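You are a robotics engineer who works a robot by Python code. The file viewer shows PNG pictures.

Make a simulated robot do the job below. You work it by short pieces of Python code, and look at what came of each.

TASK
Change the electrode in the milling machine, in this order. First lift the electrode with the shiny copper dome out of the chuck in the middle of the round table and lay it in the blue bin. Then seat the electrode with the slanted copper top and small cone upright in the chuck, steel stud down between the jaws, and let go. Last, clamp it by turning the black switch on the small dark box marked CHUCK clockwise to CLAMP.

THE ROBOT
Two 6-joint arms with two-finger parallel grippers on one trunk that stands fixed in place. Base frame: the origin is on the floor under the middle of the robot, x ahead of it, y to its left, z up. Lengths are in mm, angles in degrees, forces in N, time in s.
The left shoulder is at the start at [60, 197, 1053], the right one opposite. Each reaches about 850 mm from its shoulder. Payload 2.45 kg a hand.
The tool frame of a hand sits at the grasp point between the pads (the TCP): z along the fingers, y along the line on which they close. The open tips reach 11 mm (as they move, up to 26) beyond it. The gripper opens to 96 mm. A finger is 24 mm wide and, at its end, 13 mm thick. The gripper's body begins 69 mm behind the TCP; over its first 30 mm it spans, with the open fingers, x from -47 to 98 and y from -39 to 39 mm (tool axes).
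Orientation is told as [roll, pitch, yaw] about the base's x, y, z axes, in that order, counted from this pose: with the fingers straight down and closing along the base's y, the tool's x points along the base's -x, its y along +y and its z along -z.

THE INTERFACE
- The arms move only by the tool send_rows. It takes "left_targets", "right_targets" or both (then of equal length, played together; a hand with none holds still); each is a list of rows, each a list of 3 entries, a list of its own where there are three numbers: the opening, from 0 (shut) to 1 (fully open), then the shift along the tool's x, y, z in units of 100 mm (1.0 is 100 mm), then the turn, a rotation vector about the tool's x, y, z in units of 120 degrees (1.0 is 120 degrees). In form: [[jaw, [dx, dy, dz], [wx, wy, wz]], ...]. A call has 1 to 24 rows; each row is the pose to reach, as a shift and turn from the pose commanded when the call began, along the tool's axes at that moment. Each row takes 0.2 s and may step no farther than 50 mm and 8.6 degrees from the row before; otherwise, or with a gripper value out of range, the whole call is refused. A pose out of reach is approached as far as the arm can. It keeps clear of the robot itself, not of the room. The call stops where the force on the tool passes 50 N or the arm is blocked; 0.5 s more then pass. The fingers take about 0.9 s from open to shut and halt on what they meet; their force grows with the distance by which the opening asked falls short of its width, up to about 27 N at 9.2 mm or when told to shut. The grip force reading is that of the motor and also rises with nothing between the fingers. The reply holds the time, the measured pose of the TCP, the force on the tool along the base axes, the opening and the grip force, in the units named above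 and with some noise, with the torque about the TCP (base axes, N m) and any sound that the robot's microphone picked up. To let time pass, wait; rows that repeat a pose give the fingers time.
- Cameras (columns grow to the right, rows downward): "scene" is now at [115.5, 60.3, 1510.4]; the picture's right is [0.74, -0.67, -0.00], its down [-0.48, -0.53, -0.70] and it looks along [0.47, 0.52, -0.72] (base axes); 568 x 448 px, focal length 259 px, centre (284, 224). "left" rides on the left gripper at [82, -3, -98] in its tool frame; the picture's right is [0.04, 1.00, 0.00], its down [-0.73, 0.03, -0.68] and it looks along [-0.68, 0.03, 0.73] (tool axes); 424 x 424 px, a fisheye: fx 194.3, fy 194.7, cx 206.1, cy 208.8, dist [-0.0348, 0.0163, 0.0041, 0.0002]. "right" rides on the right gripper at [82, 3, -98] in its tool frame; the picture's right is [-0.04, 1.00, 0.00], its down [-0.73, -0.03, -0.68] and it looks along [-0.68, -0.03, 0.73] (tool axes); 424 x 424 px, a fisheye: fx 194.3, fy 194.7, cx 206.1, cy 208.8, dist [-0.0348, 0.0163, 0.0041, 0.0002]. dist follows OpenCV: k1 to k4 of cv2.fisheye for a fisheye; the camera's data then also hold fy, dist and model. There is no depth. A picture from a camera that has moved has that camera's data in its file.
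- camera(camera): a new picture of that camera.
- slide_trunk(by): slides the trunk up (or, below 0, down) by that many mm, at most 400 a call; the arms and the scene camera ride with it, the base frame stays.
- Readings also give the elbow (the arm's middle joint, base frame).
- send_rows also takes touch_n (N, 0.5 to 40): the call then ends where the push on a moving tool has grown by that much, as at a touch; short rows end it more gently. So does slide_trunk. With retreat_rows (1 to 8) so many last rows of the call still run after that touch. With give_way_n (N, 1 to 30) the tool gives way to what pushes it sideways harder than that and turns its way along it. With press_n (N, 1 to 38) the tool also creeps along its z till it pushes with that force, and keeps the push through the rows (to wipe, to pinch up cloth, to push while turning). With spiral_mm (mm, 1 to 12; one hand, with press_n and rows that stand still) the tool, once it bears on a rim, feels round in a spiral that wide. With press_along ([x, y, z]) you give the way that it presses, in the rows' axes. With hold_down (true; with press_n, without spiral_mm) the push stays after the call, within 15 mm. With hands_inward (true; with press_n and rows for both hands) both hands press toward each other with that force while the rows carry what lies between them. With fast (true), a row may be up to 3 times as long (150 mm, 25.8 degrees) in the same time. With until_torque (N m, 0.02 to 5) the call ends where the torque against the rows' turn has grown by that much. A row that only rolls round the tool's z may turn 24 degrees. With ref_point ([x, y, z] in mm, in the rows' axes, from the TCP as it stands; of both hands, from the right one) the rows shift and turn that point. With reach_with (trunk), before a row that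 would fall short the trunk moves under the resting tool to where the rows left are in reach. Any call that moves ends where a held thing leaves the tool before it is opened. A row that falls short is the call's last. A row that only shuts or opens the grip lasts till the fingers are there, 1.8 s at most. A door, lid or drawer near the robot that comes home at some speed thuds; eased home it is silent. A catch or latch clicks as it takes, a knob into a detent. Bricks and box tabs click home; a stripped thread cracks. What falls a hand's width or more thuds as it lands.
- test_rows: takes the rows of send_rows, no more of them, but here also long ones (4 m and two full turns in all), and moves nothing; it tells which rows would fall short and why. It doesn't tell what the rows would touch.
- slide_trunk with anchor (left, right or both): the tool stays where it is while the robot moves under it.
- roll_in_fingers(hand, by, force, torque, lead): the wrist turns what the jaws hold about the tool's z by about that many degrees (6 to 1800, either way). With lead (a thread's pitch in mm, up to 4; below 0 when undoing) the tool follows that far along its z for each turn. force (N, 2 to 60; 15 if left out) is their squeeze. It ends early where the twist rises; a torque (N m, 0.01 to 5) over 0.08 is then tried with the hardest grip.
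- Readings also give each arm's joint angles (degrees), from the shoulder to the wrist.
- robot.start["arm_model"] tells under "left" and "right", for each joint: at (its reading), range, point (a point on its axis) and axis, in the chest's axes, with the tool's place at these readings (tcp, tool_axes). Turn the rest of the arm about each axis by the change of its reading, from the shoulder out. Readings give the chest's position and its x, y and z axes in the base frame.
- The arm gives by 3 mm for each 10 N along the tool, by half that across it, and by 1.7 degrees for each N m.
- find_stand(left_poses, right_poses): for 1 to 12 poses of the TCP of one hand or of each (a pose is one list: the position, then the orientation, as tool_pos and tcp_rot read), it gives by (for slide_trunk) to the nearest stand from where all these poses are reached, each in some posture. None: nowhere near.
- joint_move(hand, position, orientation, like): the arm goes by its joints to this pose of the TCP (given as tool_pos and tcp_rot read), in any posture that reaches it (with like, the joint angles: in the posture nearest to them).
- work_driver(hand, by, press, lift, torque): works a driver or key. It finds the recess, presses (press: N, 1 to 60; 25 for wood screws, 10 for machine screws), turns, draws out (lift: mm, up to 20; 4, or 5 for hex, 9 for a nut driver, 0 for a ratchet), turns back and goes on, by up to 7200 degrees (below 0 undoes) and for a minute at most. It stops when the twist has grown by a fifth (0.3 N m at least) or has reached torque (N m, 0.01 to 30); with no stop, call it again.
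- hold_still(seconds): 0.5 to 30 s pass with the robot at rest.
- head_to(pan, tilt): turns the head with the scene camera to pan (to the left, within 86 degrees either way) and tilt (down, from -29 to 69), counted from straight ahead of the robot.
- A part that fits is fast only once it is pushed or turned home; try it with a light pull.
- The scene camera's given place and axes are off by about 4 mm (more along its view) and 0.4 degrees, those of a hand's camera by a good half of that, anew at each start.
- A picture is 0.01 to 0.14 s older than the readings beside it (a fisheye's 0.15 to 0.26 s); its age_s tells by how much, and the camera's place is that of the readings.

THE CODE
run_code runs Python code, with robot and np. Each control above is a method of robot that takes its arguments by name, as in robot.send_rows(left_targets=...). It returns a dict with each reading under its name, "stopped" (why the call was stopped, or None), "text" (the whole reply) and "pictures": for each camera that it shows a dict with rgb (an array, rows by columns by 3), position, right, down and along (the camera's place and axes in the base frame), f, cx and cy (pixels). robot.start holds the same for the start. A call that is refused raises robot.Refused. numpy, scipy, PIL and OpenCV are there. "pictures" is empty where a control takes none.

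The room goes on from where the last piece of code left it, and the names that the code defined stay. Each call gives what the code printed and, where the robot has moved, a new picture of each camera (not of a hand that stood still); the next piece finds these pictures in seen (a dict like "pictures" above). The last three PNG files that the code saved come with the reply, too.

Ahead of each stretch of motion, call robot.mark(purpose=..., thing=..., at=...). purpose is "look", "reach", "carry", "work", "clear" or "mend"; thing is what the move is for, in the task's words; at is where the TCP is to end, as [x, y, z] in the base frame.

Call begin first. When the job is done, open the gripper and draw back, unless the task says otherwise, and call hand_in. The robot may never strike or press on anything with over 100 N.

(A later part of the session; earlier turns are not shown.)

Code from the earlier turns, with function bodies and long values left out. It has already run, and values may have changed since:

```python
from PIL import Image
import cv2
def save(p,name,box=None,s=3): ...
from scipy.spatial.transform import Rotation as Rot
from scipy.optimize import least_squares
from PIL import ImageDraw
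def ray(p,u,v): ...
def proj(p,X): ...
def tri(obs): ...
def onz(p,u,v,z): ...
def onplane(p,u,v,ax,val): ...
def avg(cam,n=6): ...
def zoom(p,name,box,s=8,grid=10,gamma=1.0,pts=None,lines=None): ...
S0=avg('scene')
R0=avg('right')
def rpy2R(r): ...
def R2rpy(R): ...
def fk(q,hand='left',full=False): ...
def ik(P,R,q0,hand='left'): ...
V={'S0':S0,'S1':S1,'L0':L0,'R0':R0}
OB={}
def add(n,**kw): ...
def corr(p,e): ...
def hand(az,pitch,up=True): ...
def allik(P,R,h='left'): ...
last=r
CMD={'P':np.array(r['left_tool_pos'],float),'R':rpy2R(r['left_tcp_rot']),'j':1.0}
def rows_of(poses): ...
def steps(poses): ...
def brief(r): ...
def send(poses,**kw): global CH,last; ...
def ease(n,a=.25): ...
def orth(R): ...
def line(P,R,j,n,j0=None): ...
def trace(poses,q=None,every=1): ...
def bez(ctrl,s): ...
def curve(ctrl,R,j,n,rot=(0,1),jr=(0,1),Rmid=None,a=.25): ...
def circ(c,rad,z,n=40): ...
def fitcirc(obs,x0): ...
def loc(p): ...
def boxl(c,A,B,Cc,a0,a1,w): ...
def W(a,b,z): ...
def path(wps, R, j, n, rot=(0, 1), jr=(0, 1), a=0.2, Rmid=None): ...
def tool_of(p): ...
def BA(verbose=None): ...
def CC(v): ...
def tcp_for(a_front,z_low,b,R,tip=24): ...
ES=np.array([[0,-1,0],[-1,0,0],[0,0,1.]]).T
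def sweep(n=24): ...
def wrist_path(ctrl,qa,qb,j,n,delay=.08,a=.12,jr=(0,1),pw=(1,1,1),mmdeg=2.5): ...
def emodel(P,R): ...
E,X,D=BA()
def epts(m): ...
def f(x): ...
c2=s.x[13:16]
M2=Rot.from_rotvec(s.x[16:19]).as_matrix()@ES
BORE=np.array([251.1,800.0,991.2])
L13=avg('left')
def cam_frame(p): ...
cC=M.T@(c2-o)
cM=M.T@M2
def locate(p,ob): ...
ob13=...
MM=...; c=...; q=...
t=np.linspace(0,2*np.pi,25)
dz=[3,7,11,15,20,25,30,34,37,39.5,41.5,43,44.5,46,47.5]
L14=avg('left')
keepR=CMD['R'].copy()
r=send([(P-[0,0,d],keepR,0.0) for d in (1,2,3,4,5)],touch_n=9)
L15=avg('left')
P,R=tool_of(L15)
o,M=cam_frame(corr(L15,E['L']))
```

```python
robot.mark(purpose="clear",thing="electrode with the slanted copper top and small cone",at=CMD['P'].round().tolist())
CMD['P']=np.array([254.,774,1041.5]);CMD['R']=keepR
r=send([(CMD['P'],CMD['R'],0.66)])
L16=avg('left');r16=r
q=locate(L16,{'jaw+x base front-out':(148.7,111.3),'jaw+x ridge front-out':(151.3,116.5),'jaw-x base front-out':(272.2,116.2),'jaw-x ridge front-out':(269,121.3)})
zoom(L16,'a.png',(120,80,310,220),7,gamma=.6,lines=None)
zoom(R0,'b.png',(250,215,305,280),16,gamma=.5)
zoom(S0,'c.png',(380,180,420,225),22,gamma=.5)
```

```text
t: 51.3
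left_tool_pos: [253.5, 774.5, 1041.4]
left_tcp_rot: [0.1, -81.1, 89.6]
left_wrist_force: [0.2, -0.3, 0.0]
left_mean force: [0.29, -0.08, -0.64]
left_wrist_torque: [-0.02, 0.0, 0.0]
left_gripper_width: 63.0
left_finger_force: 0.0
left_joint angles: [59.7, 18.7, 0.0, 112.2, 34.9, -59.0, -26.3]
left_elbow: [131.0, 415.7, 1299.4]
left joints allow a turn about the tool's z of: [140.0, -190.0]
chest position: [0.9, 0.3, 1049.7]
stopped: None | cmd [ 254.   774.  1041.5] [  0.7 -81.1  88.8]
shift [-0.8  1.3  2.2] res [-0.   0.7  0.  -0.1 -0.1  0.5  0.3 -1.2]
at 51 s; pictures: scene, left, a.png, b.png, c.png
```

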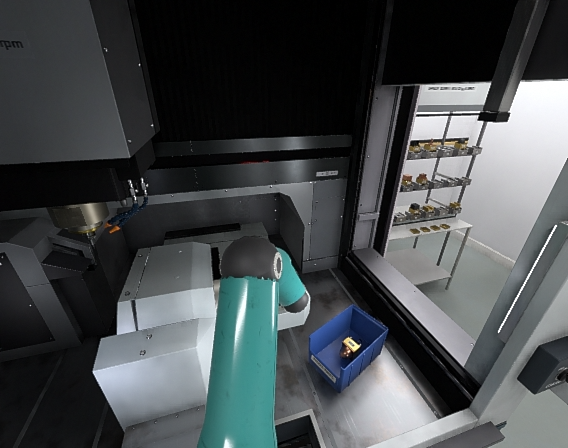

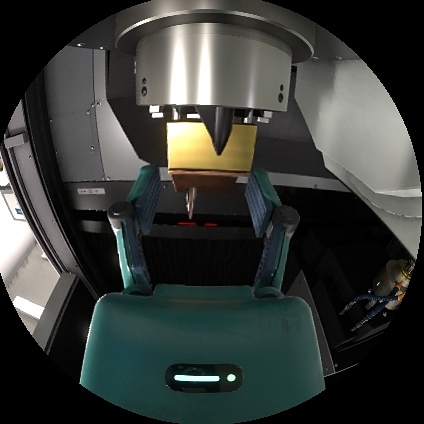

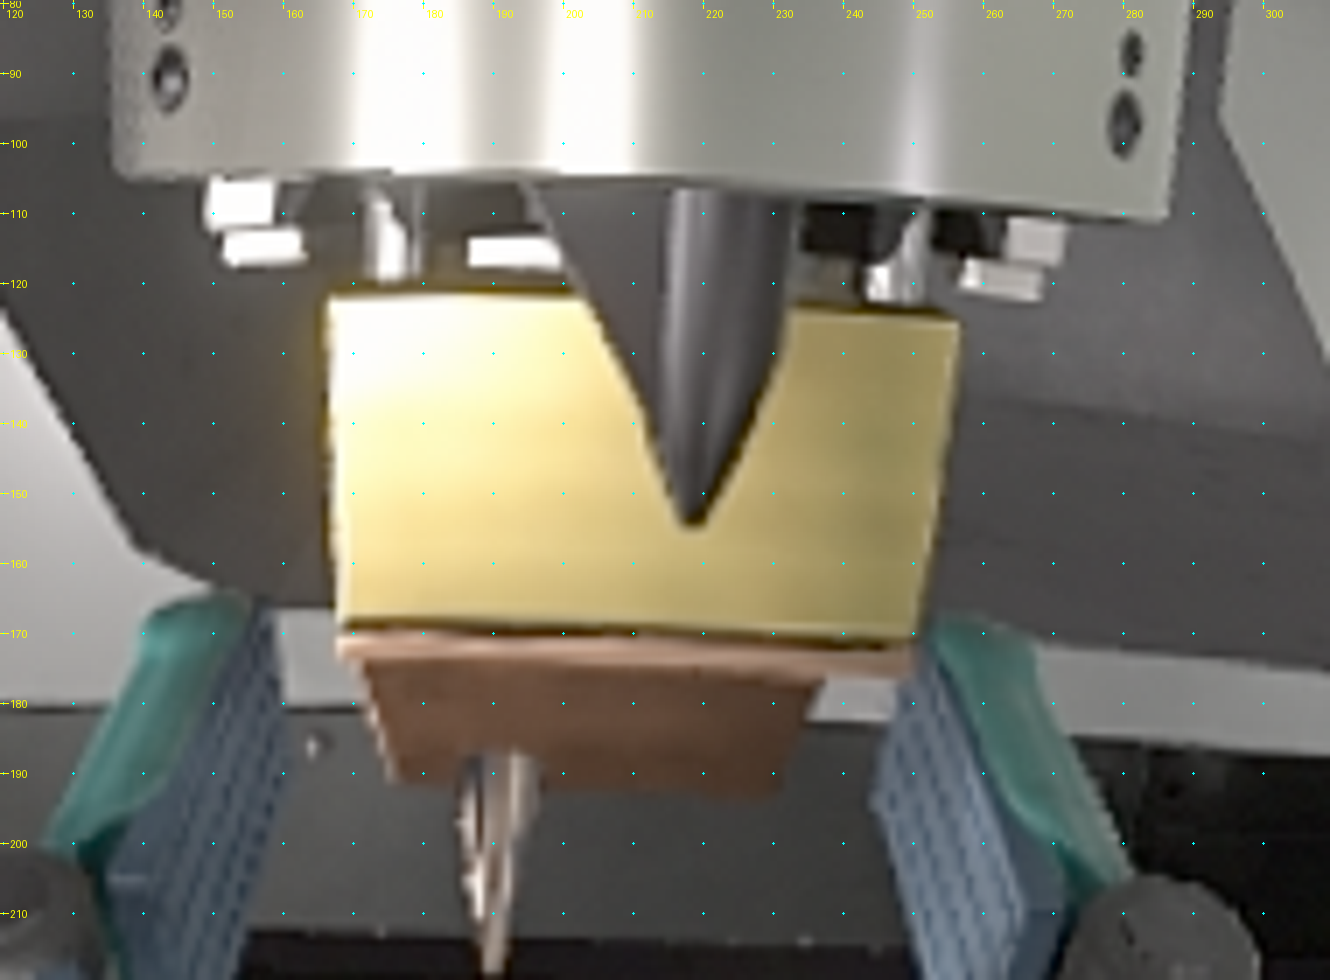

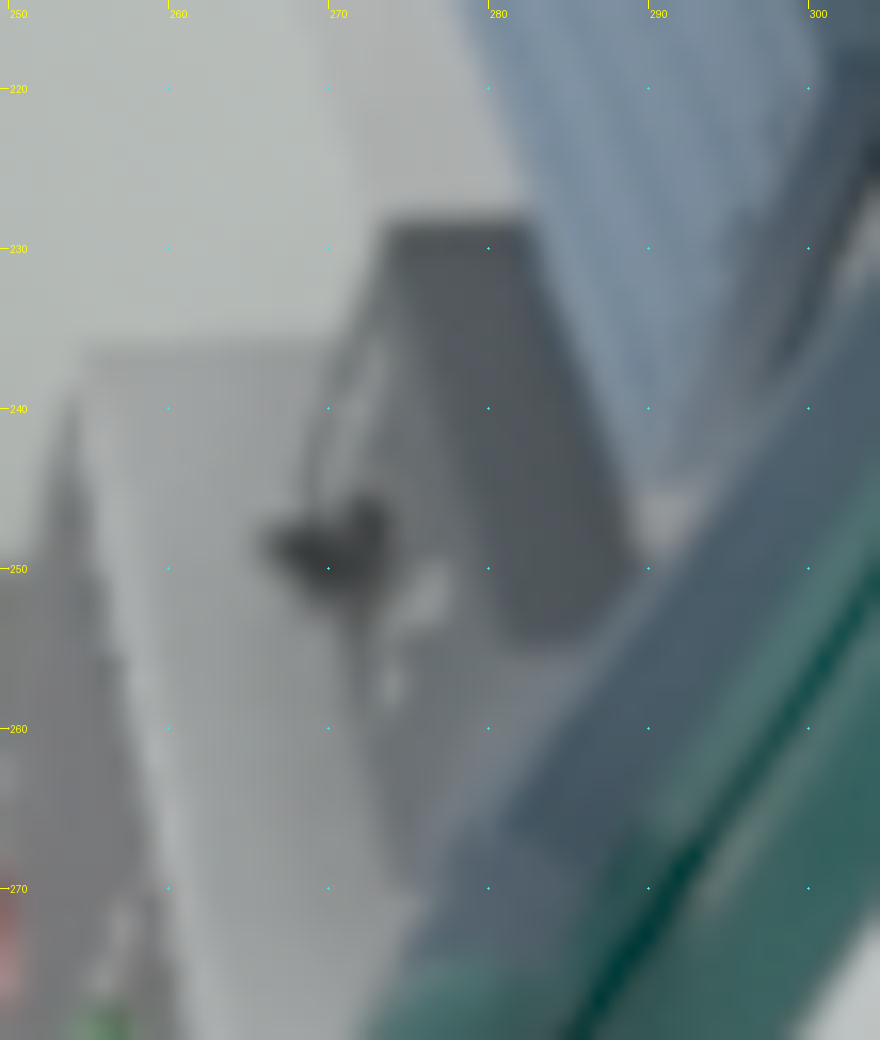

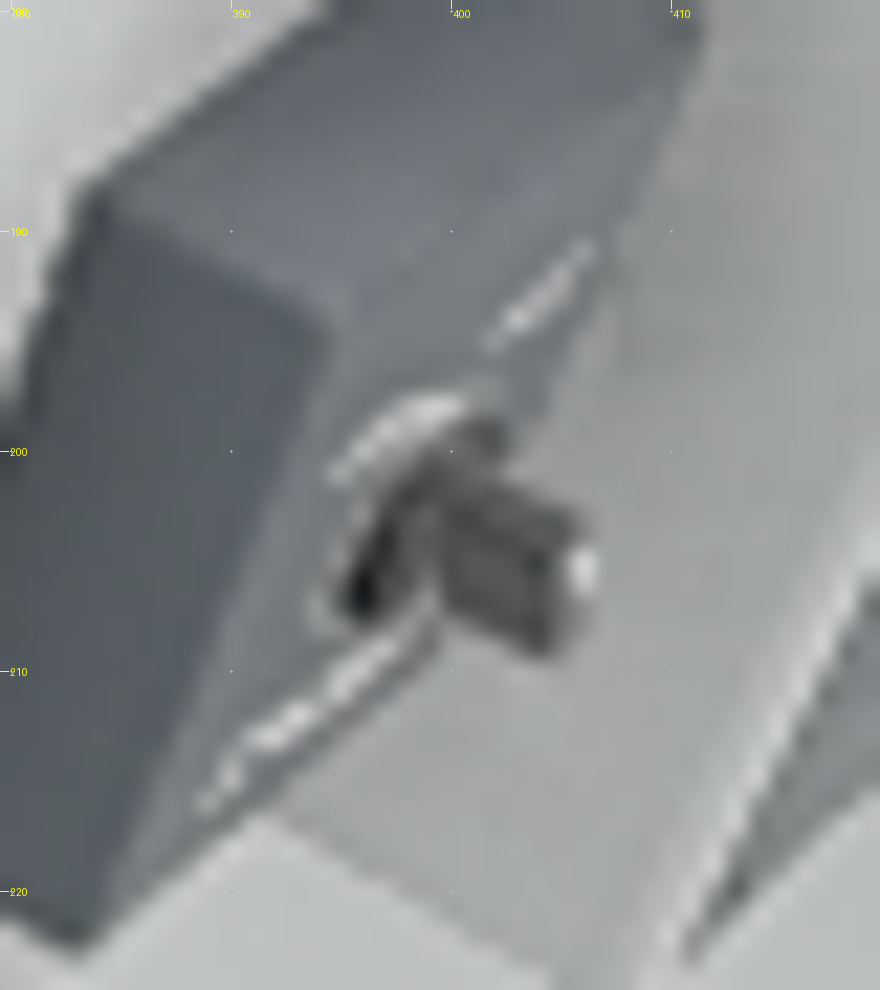

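```python
print('brass bottom corners',onplane(q,166.3,121.2,1,774.9),onplane(q,256.9,125.2,1,774.9),'top',onplane(q,167.5,168.5,1,774.9),onplane(q,250.6,171.2,1,774.9))
robot.mark(purpose="look",thing="black switch on the small dark box marked CHUCK",at=CMD['P'].round().tolist())
r=robot.head_to(pan=50,tilt=36)
S17=avg('scene',10);V['S17']=S17
R17=avg('right',10)
def rect(p,name,o,du,dv,w,h,gamma=.6,ret=False):
    g=np.array(o,float)+np.arange(w)[None,:,None]*np.array(du)+np.arange(h)[:,None,None]*np.array(dv)
    uv=proj(p,g).astype(np.float32);im=cv2.remap(np.asarray(p['rgb'],np.float32),uv[...,0],uv[...,1],cv2.INTER_CUBIC)
    im=(np.clip(im/255,0,1)**gamma*255).astype(np.uint8)
    if ret:return im
    Image.fromarray(im).save(name)
for k in X:
    if k.startswith(('box','knob')):print(k,X[k].round(1))
Image.fromarray(np.vstack([np.hstack([rect(CC(v),'',[705,y,1065],[.33,0,0],[0,0,-.33],420,420,ret=True) for v in('S0','S17','R0')]) for y in(262,232)])).save('a.png')
zoom(S17,'b.png',(340,160,480,320),7,gamma=.6)
```

```text
brass bottom corners [276.  774.9 995.6] [225.8 774.9 995.6] top [ 276.3  774.9 1024.4] [ 226.1  774.9 1024.3]
box bottom near front [722.7 260.  936.7]
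box top near front [ 726.3  261.  1048. ]
box top far front [ 818.4  262.2 1052.1]
knob tip [770.  232.7 993.7]
box top near back [ 708.5  292.6 1061.9]
box bottom near back [706.4 292.1 951.1]
at 53 s; pictures: scene, a.png, b.png
```

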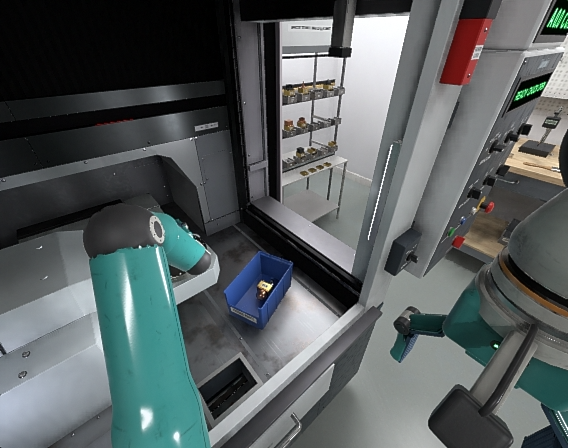

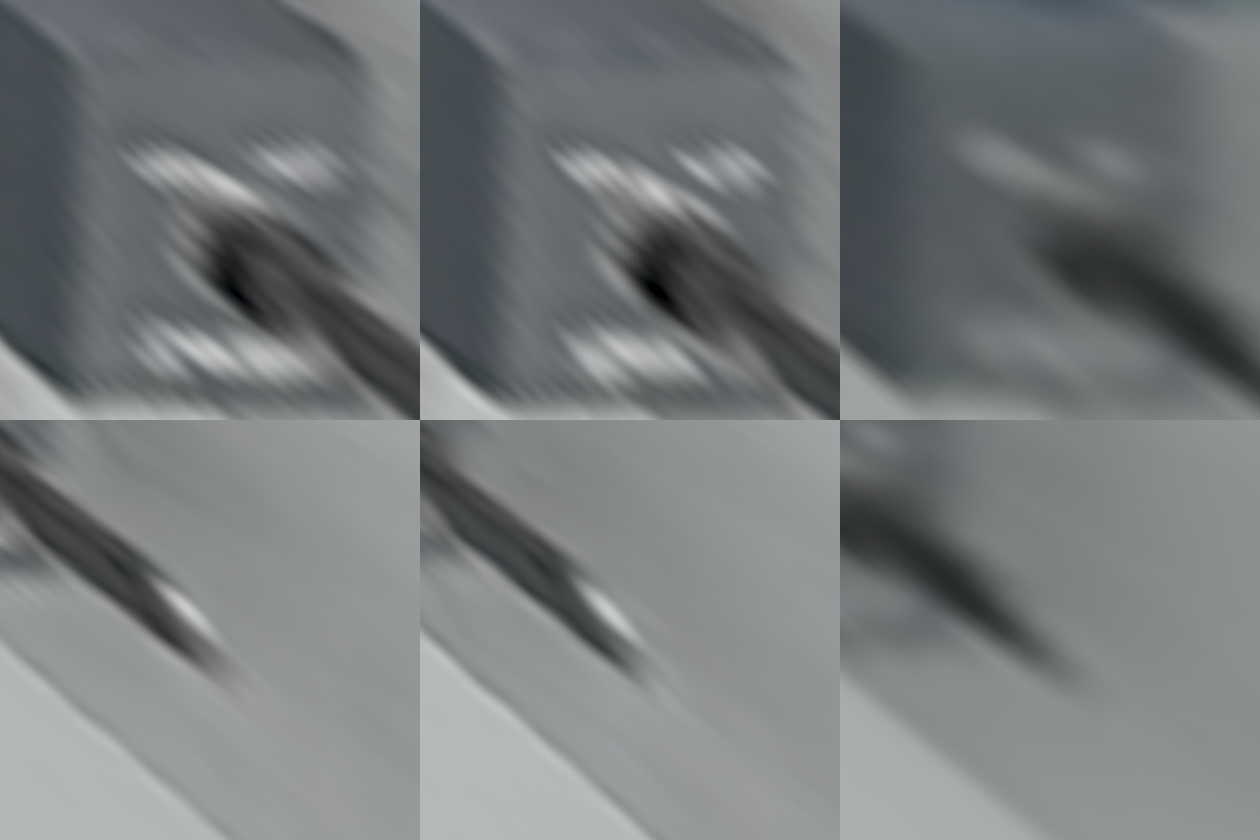

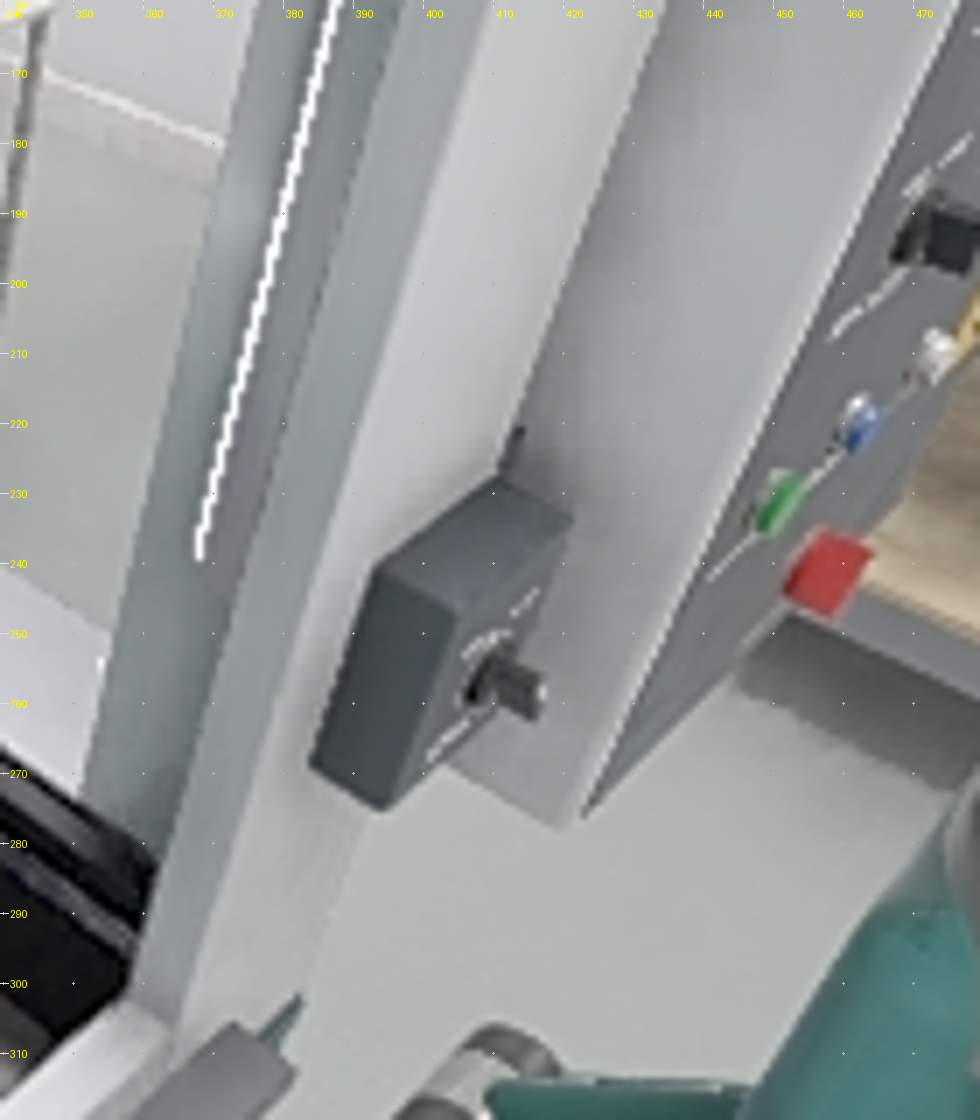

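```python
print('post inner',tri([(CC('S0'),347.5,249.5),(CC('L0'),182.5,188.5),(CC('S17'),357.5,301.5)]))
print('post outer',tri([(CC('S0'),353.5,253.5),(CC('L0'),176.5,188.3),(CC('S17'),364,306)]))
print('rail end',tri([(CC('S0'),370,258.5),(CC('L0'),168.5,193),(CC('S17'),382,313)]))
print('pendant corner',tri([(CC('S0'),407,225.3),(CC('R0'),254.3,236.3),(CC('S17'),419.5,278.5)]))
ey=np.array([0,1.,0])
def swpose(K,beta,th=58,back=0,yt=228,off=10):
    b=np.radians(beta);T=np.radians(th);t=np.array([np.cos(b),0,-np.sin(b)])
    z=np.cos(T)*ey+np.sin(T)*t;x=-np.sin(T)*ey+np.cos(T)*t
    return np.array([K[0],yt,K[2]])-t*off-z*back,np.array([x,np.cross(z,x),z]).T
K=np.array([773,245,987.])
for be in(-45,-30,0,45): print(be,allik(*swpose(K,be)))
PP,RP=swpose(K,-40,back=62);print(PP.round(),allik(PP,RP))
poses=path([[254,690,1050],[400,600,1070],[560,400,1060],[590,215,1000],PP],RP,0.62,24,rot=(.04,1),a=.16)
print(steps(poses));trace(poses)
print(robot.test_rows(left_targets=rows_of(poses))['text'])
```

```text
post inner (array([669.3, 324. , 794.2]), [array([-0.1, -0.3]), array([ 0. , -0.1]), array([0.2, 0.2])])
post outer (array([672.9, 300.1, 790.6]), [array([-0.1, -0.2]), array([0. , 0.2]), array([0. , 0.3])])
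rail end (array([728.6, 257.8, 750.3]), [array([0.1, 0.3]), array([0. , 0.1]), array([-0.2, -0.3])])
pendant corner (array([868.1, 226.6, 850.8]), [array([0.4, 0.1]), array([ 0.2, -0.2]), array([-0. , -0.2])])
-45 [[-1.0, 96.0, 0.0, 34.0, -162.0, 91.0, -105.0], [-1.0, 96.0, 0.0, 34.0, 18.0, -91.0, 75.0]]
-30 [[-3.0, 81.0, 0.0, 61.0, -157.0, 90.0, -110.0], [-3.0, 81.0, 0.0, 61.0, 23.0, -90.0, 70.0]]
0 [[-7.0, 64.0, 0.0, 79.0, -141.0, 71.0, -130.0], [-7.0, 64.0, 0.0, 79.0, 39.0, -71.0, 50.0]]
45 [[-11.0, 61.0, 0.0, 55.0, 100.0, -55.0, -28.0], [-11.0, 61.0, 0.0, 55.0, -80.0, 55.0, 152.0]]
[725. 195. 947.] [[-4.0, 90.0, 0.0, 57.0, -159.0, 104.0, -104.0], [-4.0, 90.0, 0.0, 57.0, 21.0, -103.0, 76.0]]
(np.float64(37.92143180851044), np.float64(7.308060952315901))
0 [ 254.  769. 1042.] [ 59.  18. 113.  35. -60. -26.] e0.0 elb [ 131.  415. 1299.] wr [ 252.  550. 1076.]
1 [ 257.  755. 1044.] [ 58.  17. 116.  36. -61. -26.] e0.0 elb [ 131.  409. 1304.] wr [ 255.  536. 1078.]
2 [ 268.  729. 1047.] [ 54.  16. 120.  39. -65. -27.] e0.0 elb [ 133.  399. 1311.] wr [ 265.  510. 1081.]
3 [ 288.  699. 1050.] [ 49.  14. 123.  42. -67. -25.] e0.0 elb [ 136.  389. 1318.] wr [ 280.  480. 1086.]
4 [ 312.  669. 1052.] [ 44.  13. 126.  43. -69. -21.] e0.0 elb [ 139.  379. 1324.] wr [ 291.  452. 1092.]
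5 [ 336.  640. 1054.] [ 40.  12. 129.  43. -70. -14.] e0.0 elb [ 141.  370. 1329.] wr [ 299.  426. 1095.]
6 [ 360.  611. 1055.] [ 35.  12. 131.  43. -71.  -8.] e0.0 elb [ 146.  364. 1331.] wr [ 308.  400. 1096.]
7 [ 385.  582. 1054.] [ 31.  13. 133.  43. -73.  -1.] e0.0 elb [ 155.  359. 1331.] wr [ 317.  375. 1094.]
8 [ 409.  553. 1053.] [ 26.  15. 134.  43. -76.   7.] e0.0 elb [ 167.  355. 1329.] wr [ 326.  351. 1090.]
9 [ 433.  523. 1052.] [ 22.  17. 135.  42. -79.  14.] e0.0 elb [ 183.  350. 1325.] wr [ 336.  327. 1083.]
10 [ 456.  493. 1049.] [ 18.  20. 135.  41. -83.  22.] e0.0 elb [ 203.  344. 1319.] wr [ 345.  303. 1073.]
11 [ 478.  463. 1046.] [ 14.  24. 135.  41. -87.  29.] e0.0 elb [ 225.  335. 1311.] wr [ 356.  279. 1061.]
12 [ 500.  432. 1041.] [ 10.  29. 134.  40. -91.  37.] e0.0 elb [ 249.  325. 1299.] wr [ 367.  255. 1047.]
13 [ 522.  402. 1036.] [  7.  34. 132.  39. -96.  44.] e0.0 elb [ 274.  311. 1285.] wr [ 380.  231. 1030.]
14 [ 543.  371. 1029.] [   4.   39.  129.   39. -100.   50.] e0.0 elb [ 299.  295. 1268.] wr [ 394.  208. 1011.]
15 [ 564.  340. 1022.] [   1.   45.  124.   38. -104.   56.] e0.0 elb [ 322.  276. 1248.] wr [409. 185. 990.]
16 [ 585.  310. 1013.] [  -1.   51.  119.   37. -107.   61.] e0.0 elb [ 343.  257. 1225.] wr [427. 162. 968.]
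17 [ 607.  281. 1003.] [  -3.   57.  112.   35. -110.   66.] e0.0 elb [ 360.  237. 1199.] wr [448. 139. 943.]
18 [630. 253. 992.] [  -4.   64.  104.   33. -111.   69.] e0.0 elb [ 375.  217. 1169.] wr [471. 118. 917.]
19 [656. 228. 979.] [  -5.   70.   94.   30. -112.   72.] e0.0 elb [ 387.  199. 1134.] wr [499.  99. 889.]
20 [684. 209. 965.] [  -5.   78.   81.   27. -110.   74.] e0.0 elb [ 394.  183. 1094.] wr [531.  85. 862.]
21 [707. 199. 954.] [  -4.   84.   68.   24. -107.   75.] e0.0 elb [ 396.  172. 1058.] wr [560.  79. 840.]
22 [721. 196. 949.] [  -4.   88.   60.   22. -105.   76.] e0.0 elb [ 395.  166. 1035.] wr [576.  78. 829.]
23 [725. 195. 947.] [  -4.   90.   57.   21. -103.   76.] e0.0 elb [ 395.  165. 1027.] wr [581.  78. 826.]
every row is in reach
at 53 s; pictures: scene
```

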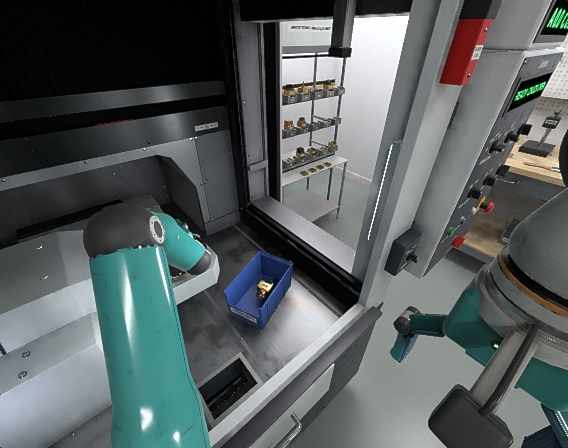

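```python
hp=[np.array([x,y,z]) for x in(-14,14) for y in(-52,52) for z in(24,-35)]+[np.array([x,y,z]) for x in(-47,45) for y in(-40,40) for z in(-69,-140)]+[np.array([108,0,-100]),np.array([70,0,-80])]
OBS={'post':([668,298,700],[900,400,1800]),'box':([718,259,934],[822,300,1054]),'sill':([-500,255,600],[730,330,797]),'pendant':([862,220,848],[1300,300,1700]),'cradle':([60,672,800],[375,930,930]),'bin':([330,490,700],[605,715,832]),'electrode':([225,755,930],[277,826,1026])}
def clear(poses):
    Wp=np.array([P+R@p for P,R,j in poses for p in hp])
    return {k:round(float(np.linalg.norm(np.maximum(0,np.maximum(np.array(a)-Wp,Wp-np.array(b))),axis=1).min())) for k,(a,b) in OBS.items()}
Rm=hand(38,6,False)@Rot.from_euler('z',35,degrees=True).as_matrix()
for sg in (35,-35):
    Rm=hand(38,6,False)@Rot.from_euler('z',sg,degrees=True).as_matrix();print(sg,Rm[:,0].round(2))
    if Rm[1,0]<0: break
poses=path([[250,660,1050],[400,600,1070],[520,400,1060],[550,195,1010],PP],RP,0.62,24,rot=(.03,1),a=.16,Rmid=Rm)
print(steps(poses),clear(poses));trace(poses,every=2)
print(robot.test_rows(left_targets=rows_of(poses))['text'])
```

```text
35 [-0.42  0.4  -0.81]
-35 [ 0.29 -0.5  -0.81]
(np.float64(38.55820706684724), np.float64(8.626946900123485)) {'post': 37, 'box': 29, 'sill': 87, 'pendant': 86, 'cradle': 28, 'bin': 137, 'electrode': 15}
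0 [ 254.  769. 1042.] [ 59.  18. 113.  35. -60. -26.] e0.0 elb [ 131.  415. 1299.] wr [ 252.  550. 1076.]
2 [ 263.  727. 1046.] [ 55.  15. 121.  38. -65. -26.] e0.0 elb [ 130.  398. 1313.] wr [ 259.  508. 1081.]
4 [ 302.  663. 1052.] [ 46.  11. 130.  38. -68. -21.] e0.0 elb [ 127.  374. 1330.] wr [ 271.  447. 1092.]
6 [ 350.  602. 1055.] [ 38.   9. 136.  36. -69. -12.] e0.0 elb [ 128.  358. 1339.] wr [ 280.  397. 1099.]
8 [ 397.  541. 1054.] [ 29.  10. 141.  34. -72.  -1.] e0.0 elb [ 142.  351. 1339.] wr [ 291.  351. 1094.]
10 [ 442.  478. 1050.] [ 21.  15. 143.  31. -79.  12.] e0.0 elb [ 175.  346. 1331.] wr [ 306.  306. 1078.]
12 [ 484.  414. 1042.] [ 13.  24. 142.  30. -90.  26.] e0.0 elb [ 226.  332. 1312.] wr [ 325.  261. 1052.]
14 [ 525.  350. 1030.] [   6.   36.  138.   29. -100.   40.] e0.0 elb [ 284.  304. 1279.] wr [ 351.  214. 1014.]
16 [ 568.  289. 1013.] [  -0.   49.  128.   28. -109.   53.] e0.0 elb [ 336.  263. 1233.] wr [389. 166. 968.]
18 [619. 235. 991.] [  -4.   62.  110.   27. -114.   63.] e0.0 elb [ 373.  221. 1174.] wr [445. 121. 914.]
20 [680. 201. 964.] [  -5.   77.   83.   24. -111.   71.] e0.0 elb [ 394.  185. 1097.] wr [522.  88. 859.]
22 [720. 195. 948.] [  -4.   88.   60.   22. -105.   76.] e0.0 elb [ 396.  167. 1035.] wr [575.  78. 829.]
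23 [725. 195. 947.] [  -4.   90.   57.   21. -103.   76.] e0.0 elb [ 395.  165. 1027.] wr [581.  78. 826.]
every row is in reach
at 53 s; pictures: scene
```

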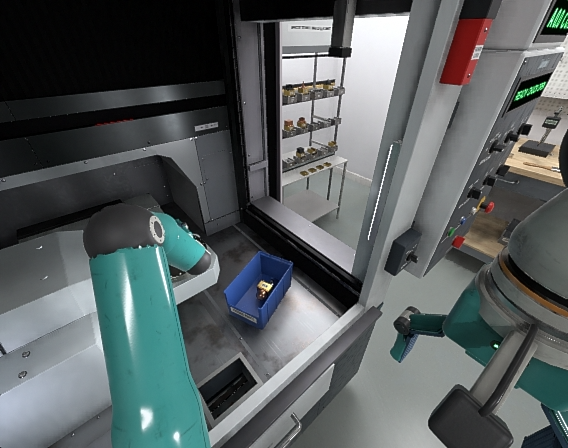

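```python
_,RP=swpose(K,-24);PP=np.array([722,195,957.])
Rm=hand(42,20,False)@Rot.from_euler('z',-35,degrees=True).as_matrix()
poses=path([[252,670,1050],[420,610,1065],[530,410,1045],[552,200,1000],PP],RP,0.62,24,rot=(.03,1),a=.16,Rmid=Rm)
cl=clear(poses);print(steps(poses),cl);trace(poses,every=2)
qq=np.array(last['left_joint angles'],float);Q=[]
for P,R,j in poses: qq,_=ik(P,R,qq);Q.append(qq)
Q=np.array(Q);tt=robot.test_rows(left_targets=rows_of(poses))['text'];print(tt,Q[:,5].min(),Q[:,3].max())
if Q[:,5].min()>-109 and Q[:,3].max()<142 and cl['post']>28 and cl['box']>20 and steps(poses)[1]<8.5 and tt.startswith('every'):
    robot.mark(purpose="reach",thing="black switch on the small dark box marked CHUCK",at=[766,228,980])
    r=send(poses)
    L18=avg('left');V['L18']=L18;r18=r
    zoom(L18,'a.png',(110,60,300,250),6,gamma=.6)
```

```text
(np.float64(38.01443186804934), np.float64(7.783843614898782)) {'post': 45, 'box': 33, 'sill': 106, 'pendant': 97, 'cradle': 28, 'bin': 136, 'electrode': 12}
0 [ 254.  769. 1042.] [ 59.  18. 113.  35. -60. -26.] e0.0 elb [ 131.  415. 1299.] wr [ 252.  550. 1076.]
2 [ 266.  728. 1046.] [ 55.  15. 120.  38. -64. -26.] e0.0 elb [ 132.  399. 1311.] wr [ 262.  510. 1081.]
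4 [ 309.  668. 1050.] [ 45.  11. 127.  42. -66. -24.] e0.0 elb [ 132.  375. 1328.] wr [ 283.  453. 1097.]
6 [ 359.  610. 1051.] [ 36.   9. 132.  43. -64. -19.] e0.0 elb [ 131.  358. 1339.] wr [ 299.  405. 1110.]
8 [ 406.  551. 1048.] [ 27.  10. 135.  43. -64. -10.] e0.0 elb [ 141.  348. 1342.] wr [ 314.  360. 1113.]
10 [ 450.  489. 1043.] [ 19.  13. 137.  42. -67.   3.] e0.0 elb [ 163.  340. 1339.] wr [ 328.  315. 1105.]
12 [ 491.  426. 1034.] [ 11.  19. 138.  39. -73.  17.] e0.0 elb [ 201.  328. 1328.] wr [ 343.  268. 1086.]
14 [ 530.  361. 1023.] [  4.  29. 136.  37. -82.  32.] e0.0 elb [ 251.  305. 1307.] wr [ 362.  220. 1056.]
16 [ 570.  298. 1008.] [ -2.  40. 130.  36. -92.  46.] e0.0 elb [ 304.  268. 1272.] wr [ 389.  171. 1015.]
18 [617. 241. 990.] [ -6.  54. 117.  34. -99.  58.] e0.0 elb [ 349.  226. 1222.] wr [431. 123. 966.]
20 [677. 203. 970.] [  -7.   68.   96.   31. -100.   66.] e0.0 elb [ 381.  192. 1155.] wr [496.  87. 913.]
22 [717. 195. 958.] [ -6.  76.  79.  28. -98.  70.] e0.0 elb [ 392.  178. 1106.] wr [545.  78. 884.]
23 [722. 195. 957.] [ -6.  77.  76.  28. -98.  70.] e0.0 elb [ 393.  176. 1100.] wr [550.  78. 881.]
every row is in reach -100.42076797731956 137.75062071356157
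t: 57.9
left_tool_pos: [722.5, 197.1, 959.9]
left_tcp_rot: [-110.8, 12.7, 120.2]
left_wrist_force: [0.2, -0.5, 0.3]
left_wrist_torque: [-0.01, 0.02, -0.01]
left_gripper_width: 60.3
left_finger_force: 0.0
left_joint angles: [-6.3, 77.4, 0.0, 75.6, 28.2, -97.2, 70.1]
left_elbow: [393.1, 177.8, 1103.9]
left joints allow a turn about the tool's z of: [240.0, -100.0]
chest position: [1.1, 0.1, 1049.7]
stopped: None | cmd [722. 195. 957.] [-110.7   12.4  119.7]
at 58 s; pictures: scene, left, a.png
```

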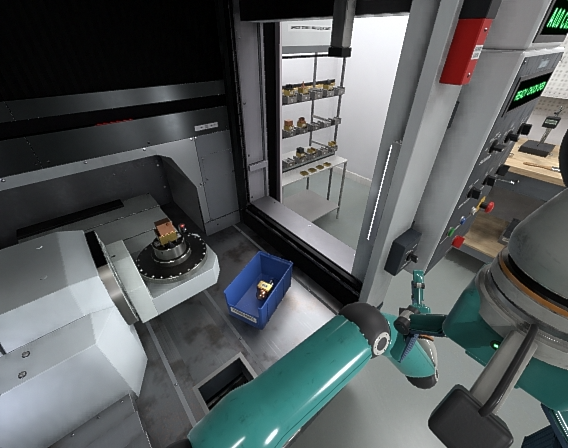

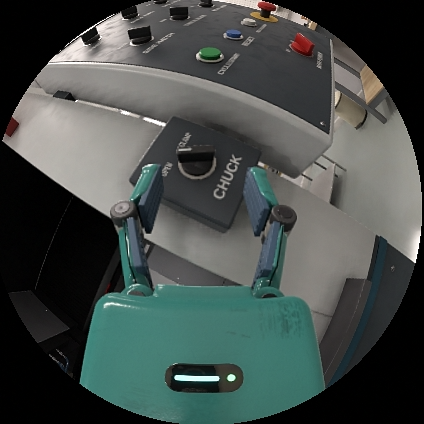

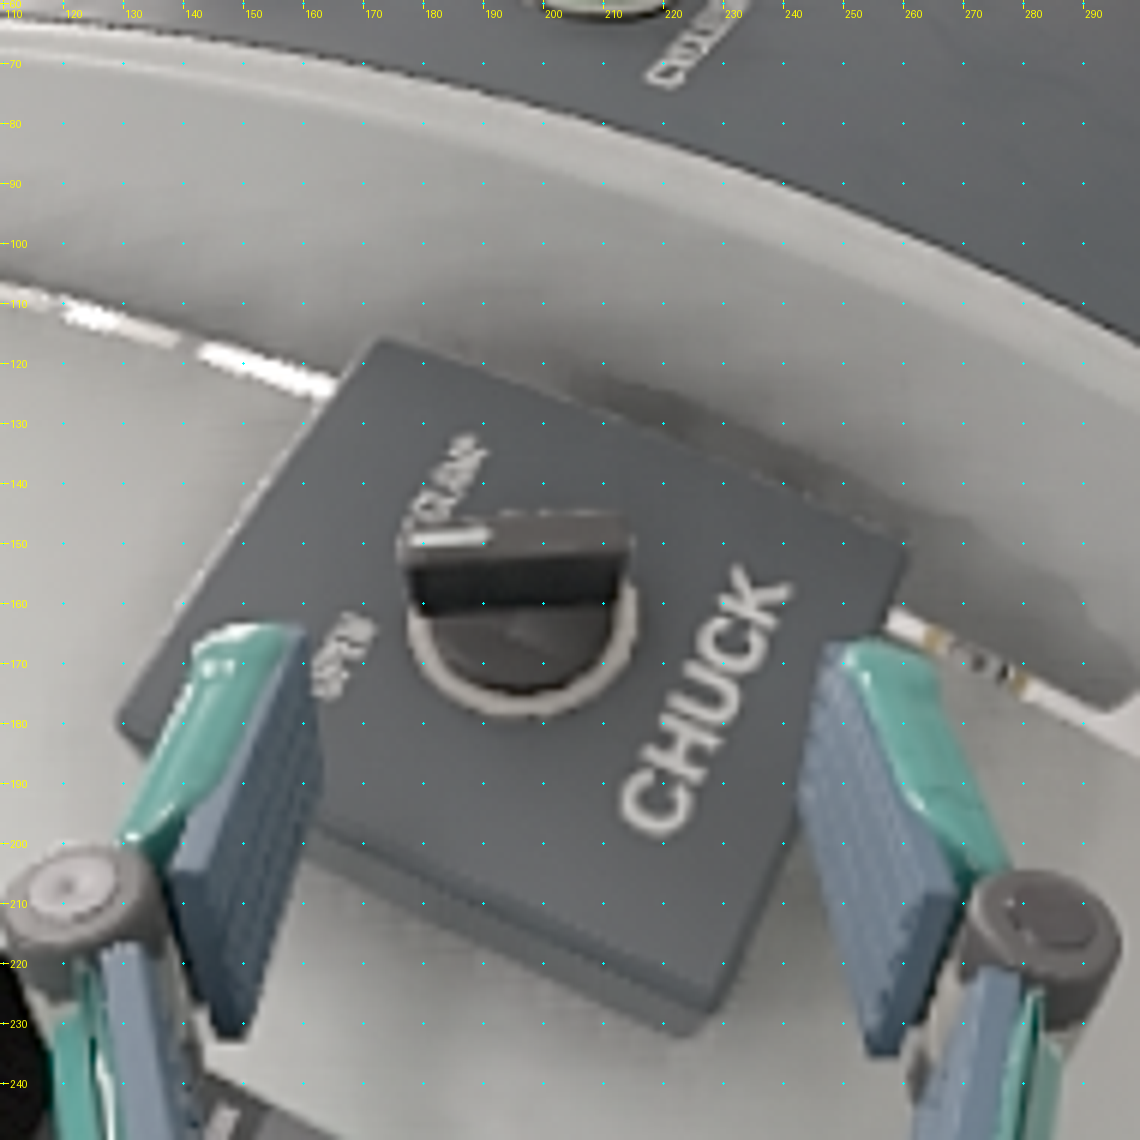

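```python
add('box top far front',L18=(172,115.3),S17=(421.5,233.5));add('box top near front',L18=(128.5,180),S17=(405,246.5));add('box bottom near front',L18=(228.3,227.3),S17=(394,275.5))
add('box bottom near back',S17=(383.3,269));add('box top near back',S17=(393.3,240.3))
add('knob mark',L18=(184.6,149.2),S0=(405.9,205.3),S17=(416.7,258.4))
add('knob tip',L18=(195.3,148.5),S0=(405.3,206.7),S17=(416.3,259.8))
add('knob CHUCK text',L18=(227,176.5),S0=(394,211.3),S17=(404.5,264))
add('knob CLAMP text',L18=(184.6,139.5),S0=(404,192.8),S17=(414.5,245.5))
add('knob green button',L18=(210,53),S17=(451.3,231.8))
OB['box bottom near back'].pop('L0',None);OB['box top near back'].pop('L0',None);del OB['box top near back']
add('box bottom near back',L18=(224.3,233))
E,X,D=BA();print(D['L18'].round(2))
for k in X:
    if k.startswith(('box','knob')):print(k,X[k].round(1),{v:(proj(CC(v),X[k])-uv).round(1).tolist() for v,uv in OB[k].items()})
yf=np.mean([X[k][1] for k in('box top far front','box top near front','box bottom near front')]);yo=X['knob mark'][1];print(yf,yo)
def grid_rect(p,y,x0=735,z1=1025,n=600,st=.125):
    im=Image.fromarray(rect(p,'',[x0,y,z1],[st,0,0],[0,0,-st],n,n,ret=True));d=ImageDraw.Draw(im)
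    for x in range(740,811,10):
        d.text(((x-x0)/st,0),str(x),fill=(255,255,0))
        for z in range(950,1021,10):
            a,b=(x-x0)/st,(z1-z)/st;d.ellipse([a-1,b-1,a+1,b+1],fill=(0,255,255));d.text((0,b),str(z),fill=(255,255,0))
    return np.array(im)
Image.fromarray(np.hstack([grid_rect(CC('L18'),y) for y in(yf-2,yo)])).save('a.png')
```

```text
S [ 2.38  2.79  0.38  0.09  0.35 -0.11]
L [ 1.48  1.53  2.52 -0.06  0.06  0.18]
R [-0.34  1.59 -1.53 -0.21  0.03  0.12]
[ 0.06  0.24  0.19 -0.01  0.01 -0.  ]
box bottom near front [726.9 260.3 934.1] {'S0': [-0.0, 0.2], 'L0': [0.2, 0.1], 'R0': [-0.3, 0.2], 'S1': [-0.2, -0.1], 'L18': [-0.1, -0.1], 'S17': [0.2, 0.3]}
box top near front [ 726.8  260.3 1049.4] {'S0': [0.3, 0.1], 'L0': [-0.3, 0.0], 'R0': [0.1, 0.4], 'S1': [-0.1, -0.3], 'L18': [0.1, 0.0], 'S17': [-0.2, 0.6]}
box top far front [ 823.9  261.  1050. ] {'S0': [0.4, -0.4], 'L0': [-0.2, 0.2], 'R0': [-0.8, -0.7], 'L18': [0.1, 0.4], 'S17': [0.1, -0.6]}
knob tip [774.5 231.9 992.1] {'S0': [0.3, 0.3], 'L0': [0.2, 0.2], 'R0': [0.2, 1.1], 'L18': [0.1, 0.4], 'S17': [0.5, 0.1]}
box bottom near back [726.9 298.2 933.1] {'S0': [-0.4, 0.1], 'S1': [0.1, 0.2], 'S17': [-0.2, -0.0], 'L18': [-0.1, -0.2]}
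knob mark [ 770.   232.1 1001.1] {'L18': [0.0, 0.0], 'S0': [-0.1, 0.1], 'S17': [0.2, -0.1]}
knob CHUCK text [773.8 258.4 956.1] {'L18': [0.0, 0.0], 'S0': [-0.2, 0.1], 'S17': [0.3, -0.2]}
knob CLAMP text [ 796.3  259.2 1017.2] {'L18': [-0.1, -0.2], 'S0': [-0.1, 0.2], 'S17': [-0.3, 0.0]}
knob green button [ 911.5  210.2 1041. ] {'L18': [-0.0, -0.3], 'S17': [-0.5, 0.0]}
260.5331164360967 232.13996558606868
at 58 s; pictures: a.png
```

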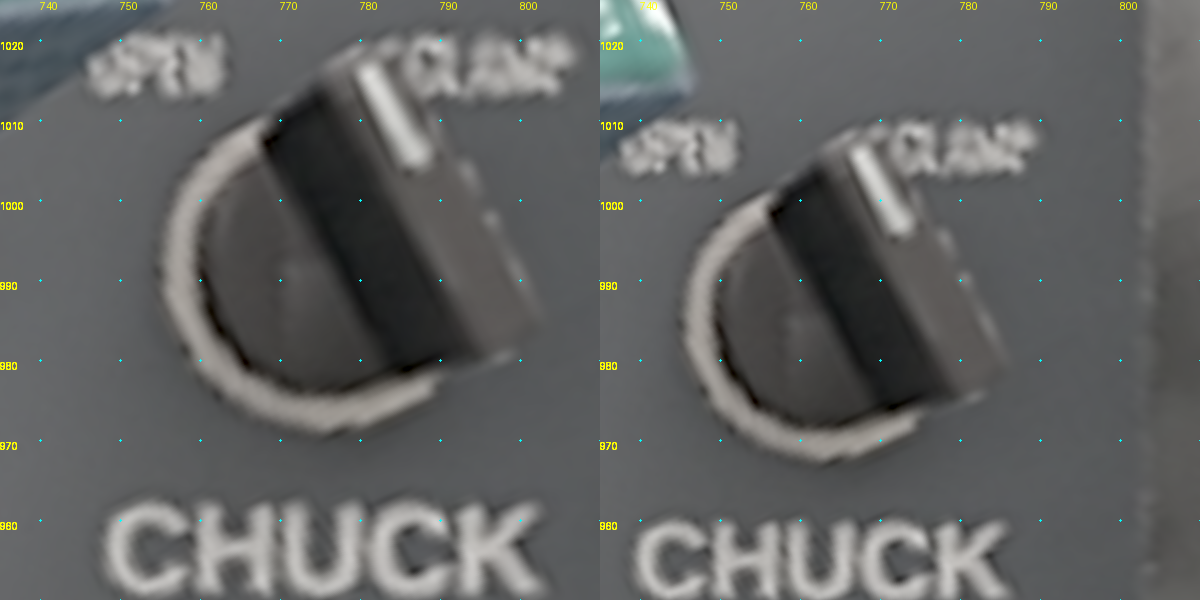

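```python
K=np.array([775.2,243,991.9])
P,R=tool_of(L18);off=(P+np.array(r18['left_tool_pos']))/2-CMD['P'];print('offset',(P-CMD['P']).round(1),off.round(1))
SW=lambda be,**k:swpose(K,be,th=54,yt=224,off=10,**k)
for be in(-30,0,30,45): print(be,ik(*SW(be),[-5,70,0,60,40,-80,50]))
PSW,RSW=SW(-30)
poses=path([PSW-off*.7-RSW[:,2]*22-ey*6,PSW-off*.7],RSW,0.5,7);print(steps(poses))
robot.mark(purpose="reach",thing="black switch on the small dark box marked CHUCK",at=PSW.round().tolist())
r=send(poses)
L19=avg('left');V['L19']=L19;r19=r
print(tool_of(L19)[0].round(1),PSW.round(1))
def bar(be,K=K):
    b=np.radians(be);d=np.array([np.sin(b),0,np.cos(b)]);t=np.array([np.cos(b),0,-np.sin(b)]);c=lambda y:np.array([K[0],y,K[2]])
    return [[c(y)+d*i*17.5+t*j*4.5 for i,j in((1,1),(1,-1),(-1,-1),(-1,1),(1,1))] for y in(233,253)]+[[c(258.5)+20.5*np.array([np.cos(x),0,np.sin(x)]) for x in np.linspace(0,6.283,30)]]
zoom(CC('L19'),'a.png',(130,110,280,250),7,gamma=.6,lines=bar(-30))
```

```text
offset [2.9 1.5 4.4] [1.7 1.8 3.6]
-30 (array([ -4.59958467,  82.32932856,   0.        ,  56.14361088,
        27.93305138, -89.65877535,  67.46058519]), np.float64(6.698632140793552e-13))
0 (array([ -8.31512825,  65.93076858,   0.        ,  74.07921608,
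        44.23566988, -72.00564657,  46.30012559]), np.float64(4.466321953731547e-12))
30 (array([-11.22207401,  60.40318434,   0.        ,  65.19945636,
        77.77791442, -56.40786077,   1.88816341]), np.float64(3.2943462835847843e-13))
45 (array([-11.93062178,  64.30895253,   0.        ,  48.74590298,
       100.05245642, -59.73954858, -29.32008035]), np.float64(8.48798012206975e-12))
(np.float64(10.349991194349661), np.float64(1.2641064049676511))
t: 60.2
left_tool_pos: [767.2, 225.0, 986.7]
left_tcp_rot: [-115.0, 17.5, 122.4]
left_wrist_force: [0.7, -0.2, -0.2]
left_wrist_torque: [0.04, 0.03, 0.0]
left_gripper_width: 48.1
left_finger_force: 0.1
left_joint angles: [-4.6, 82.4, 0.0, 55.7, 28.2, -89.5, 67.6]
left_elbow: [396.8, 177.3, 1071.0]
left joints allow a turn about the tool's z of: [240.0, -100.0]
chest position: [1.2, 0.1, 1049.7]
stopped: None | cmd [765.3 222.7 984.4] [-115.    17.1  122.2]
[768.2 225.7 988.6] [766.5 224.  986.9]
at 60 s; pictures: scene, left, a.png
```

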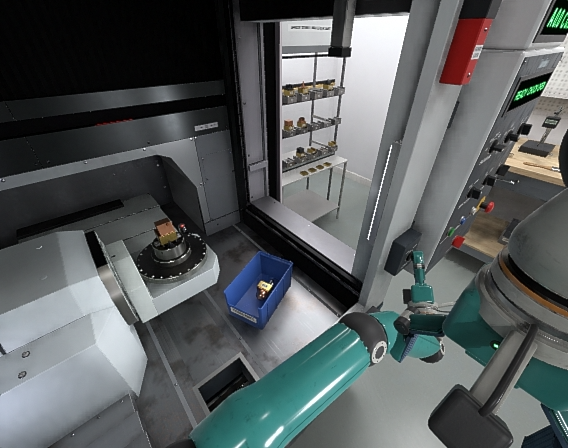

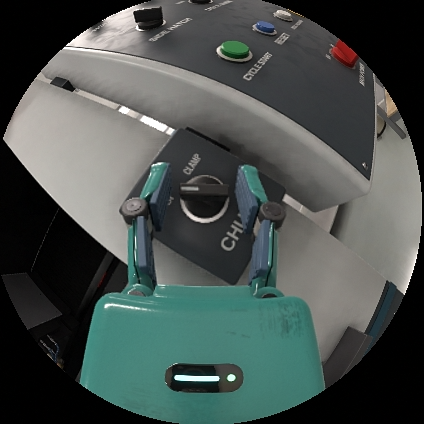

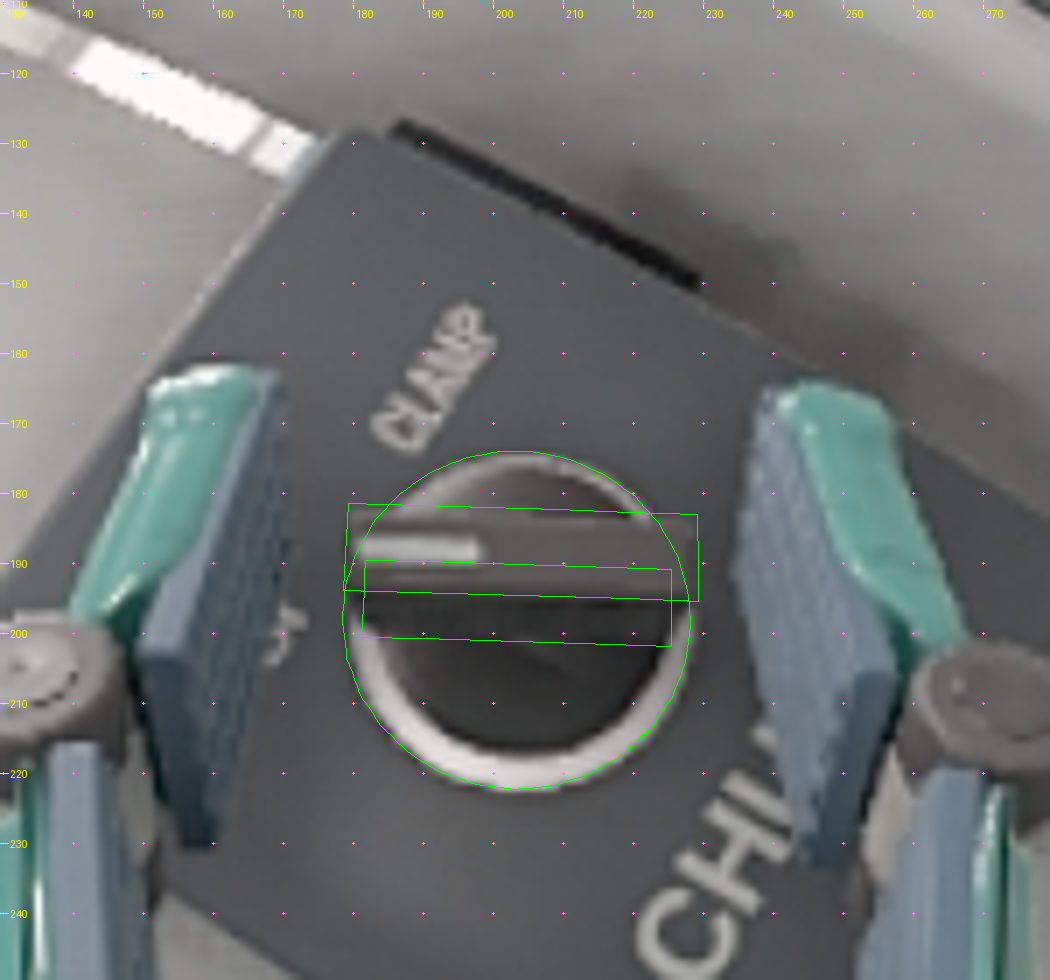

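```python
KC=CMD['P']+(K-tool_of(L19)[0])
r=send([(CMD['P'],CMD['R'],0.0)])
L20=avg('left');V['L20']=L20
zoom(CC('L20'),'a.png',(130,110,280,250),7,gamma=.6)
```

```text
t: 61.0
left_tool_pos: [765.8, 224.8, 985.9]
left_tcp_rot: [-114.8, 17.5, 122.3]
left_wrist_force: [1.3, 1.5, -0.6]
left_mean force: [0.4, -0.04, -0.26]
left_wrist_torque: [-0.08, 0.04, -0.05]
left_gripper_width: 35.5
left_finger_force: 27.0
left_joint angles: [-4.6, 82.2, 0.0, 56.2, 28.1, -89.6, 67.7]
left_elbow: [393.7, 173.5, 1073.0]
left joints allow a turn about the tool's z of: [240.0, -100.0]
chest position: [1.8, 0.6, 1050.4]
stopped: None | cmd [765.3 222.7 984.4] [-115.    17.1  122.2]
at 61 s; pictures: scene, left, a.png
```

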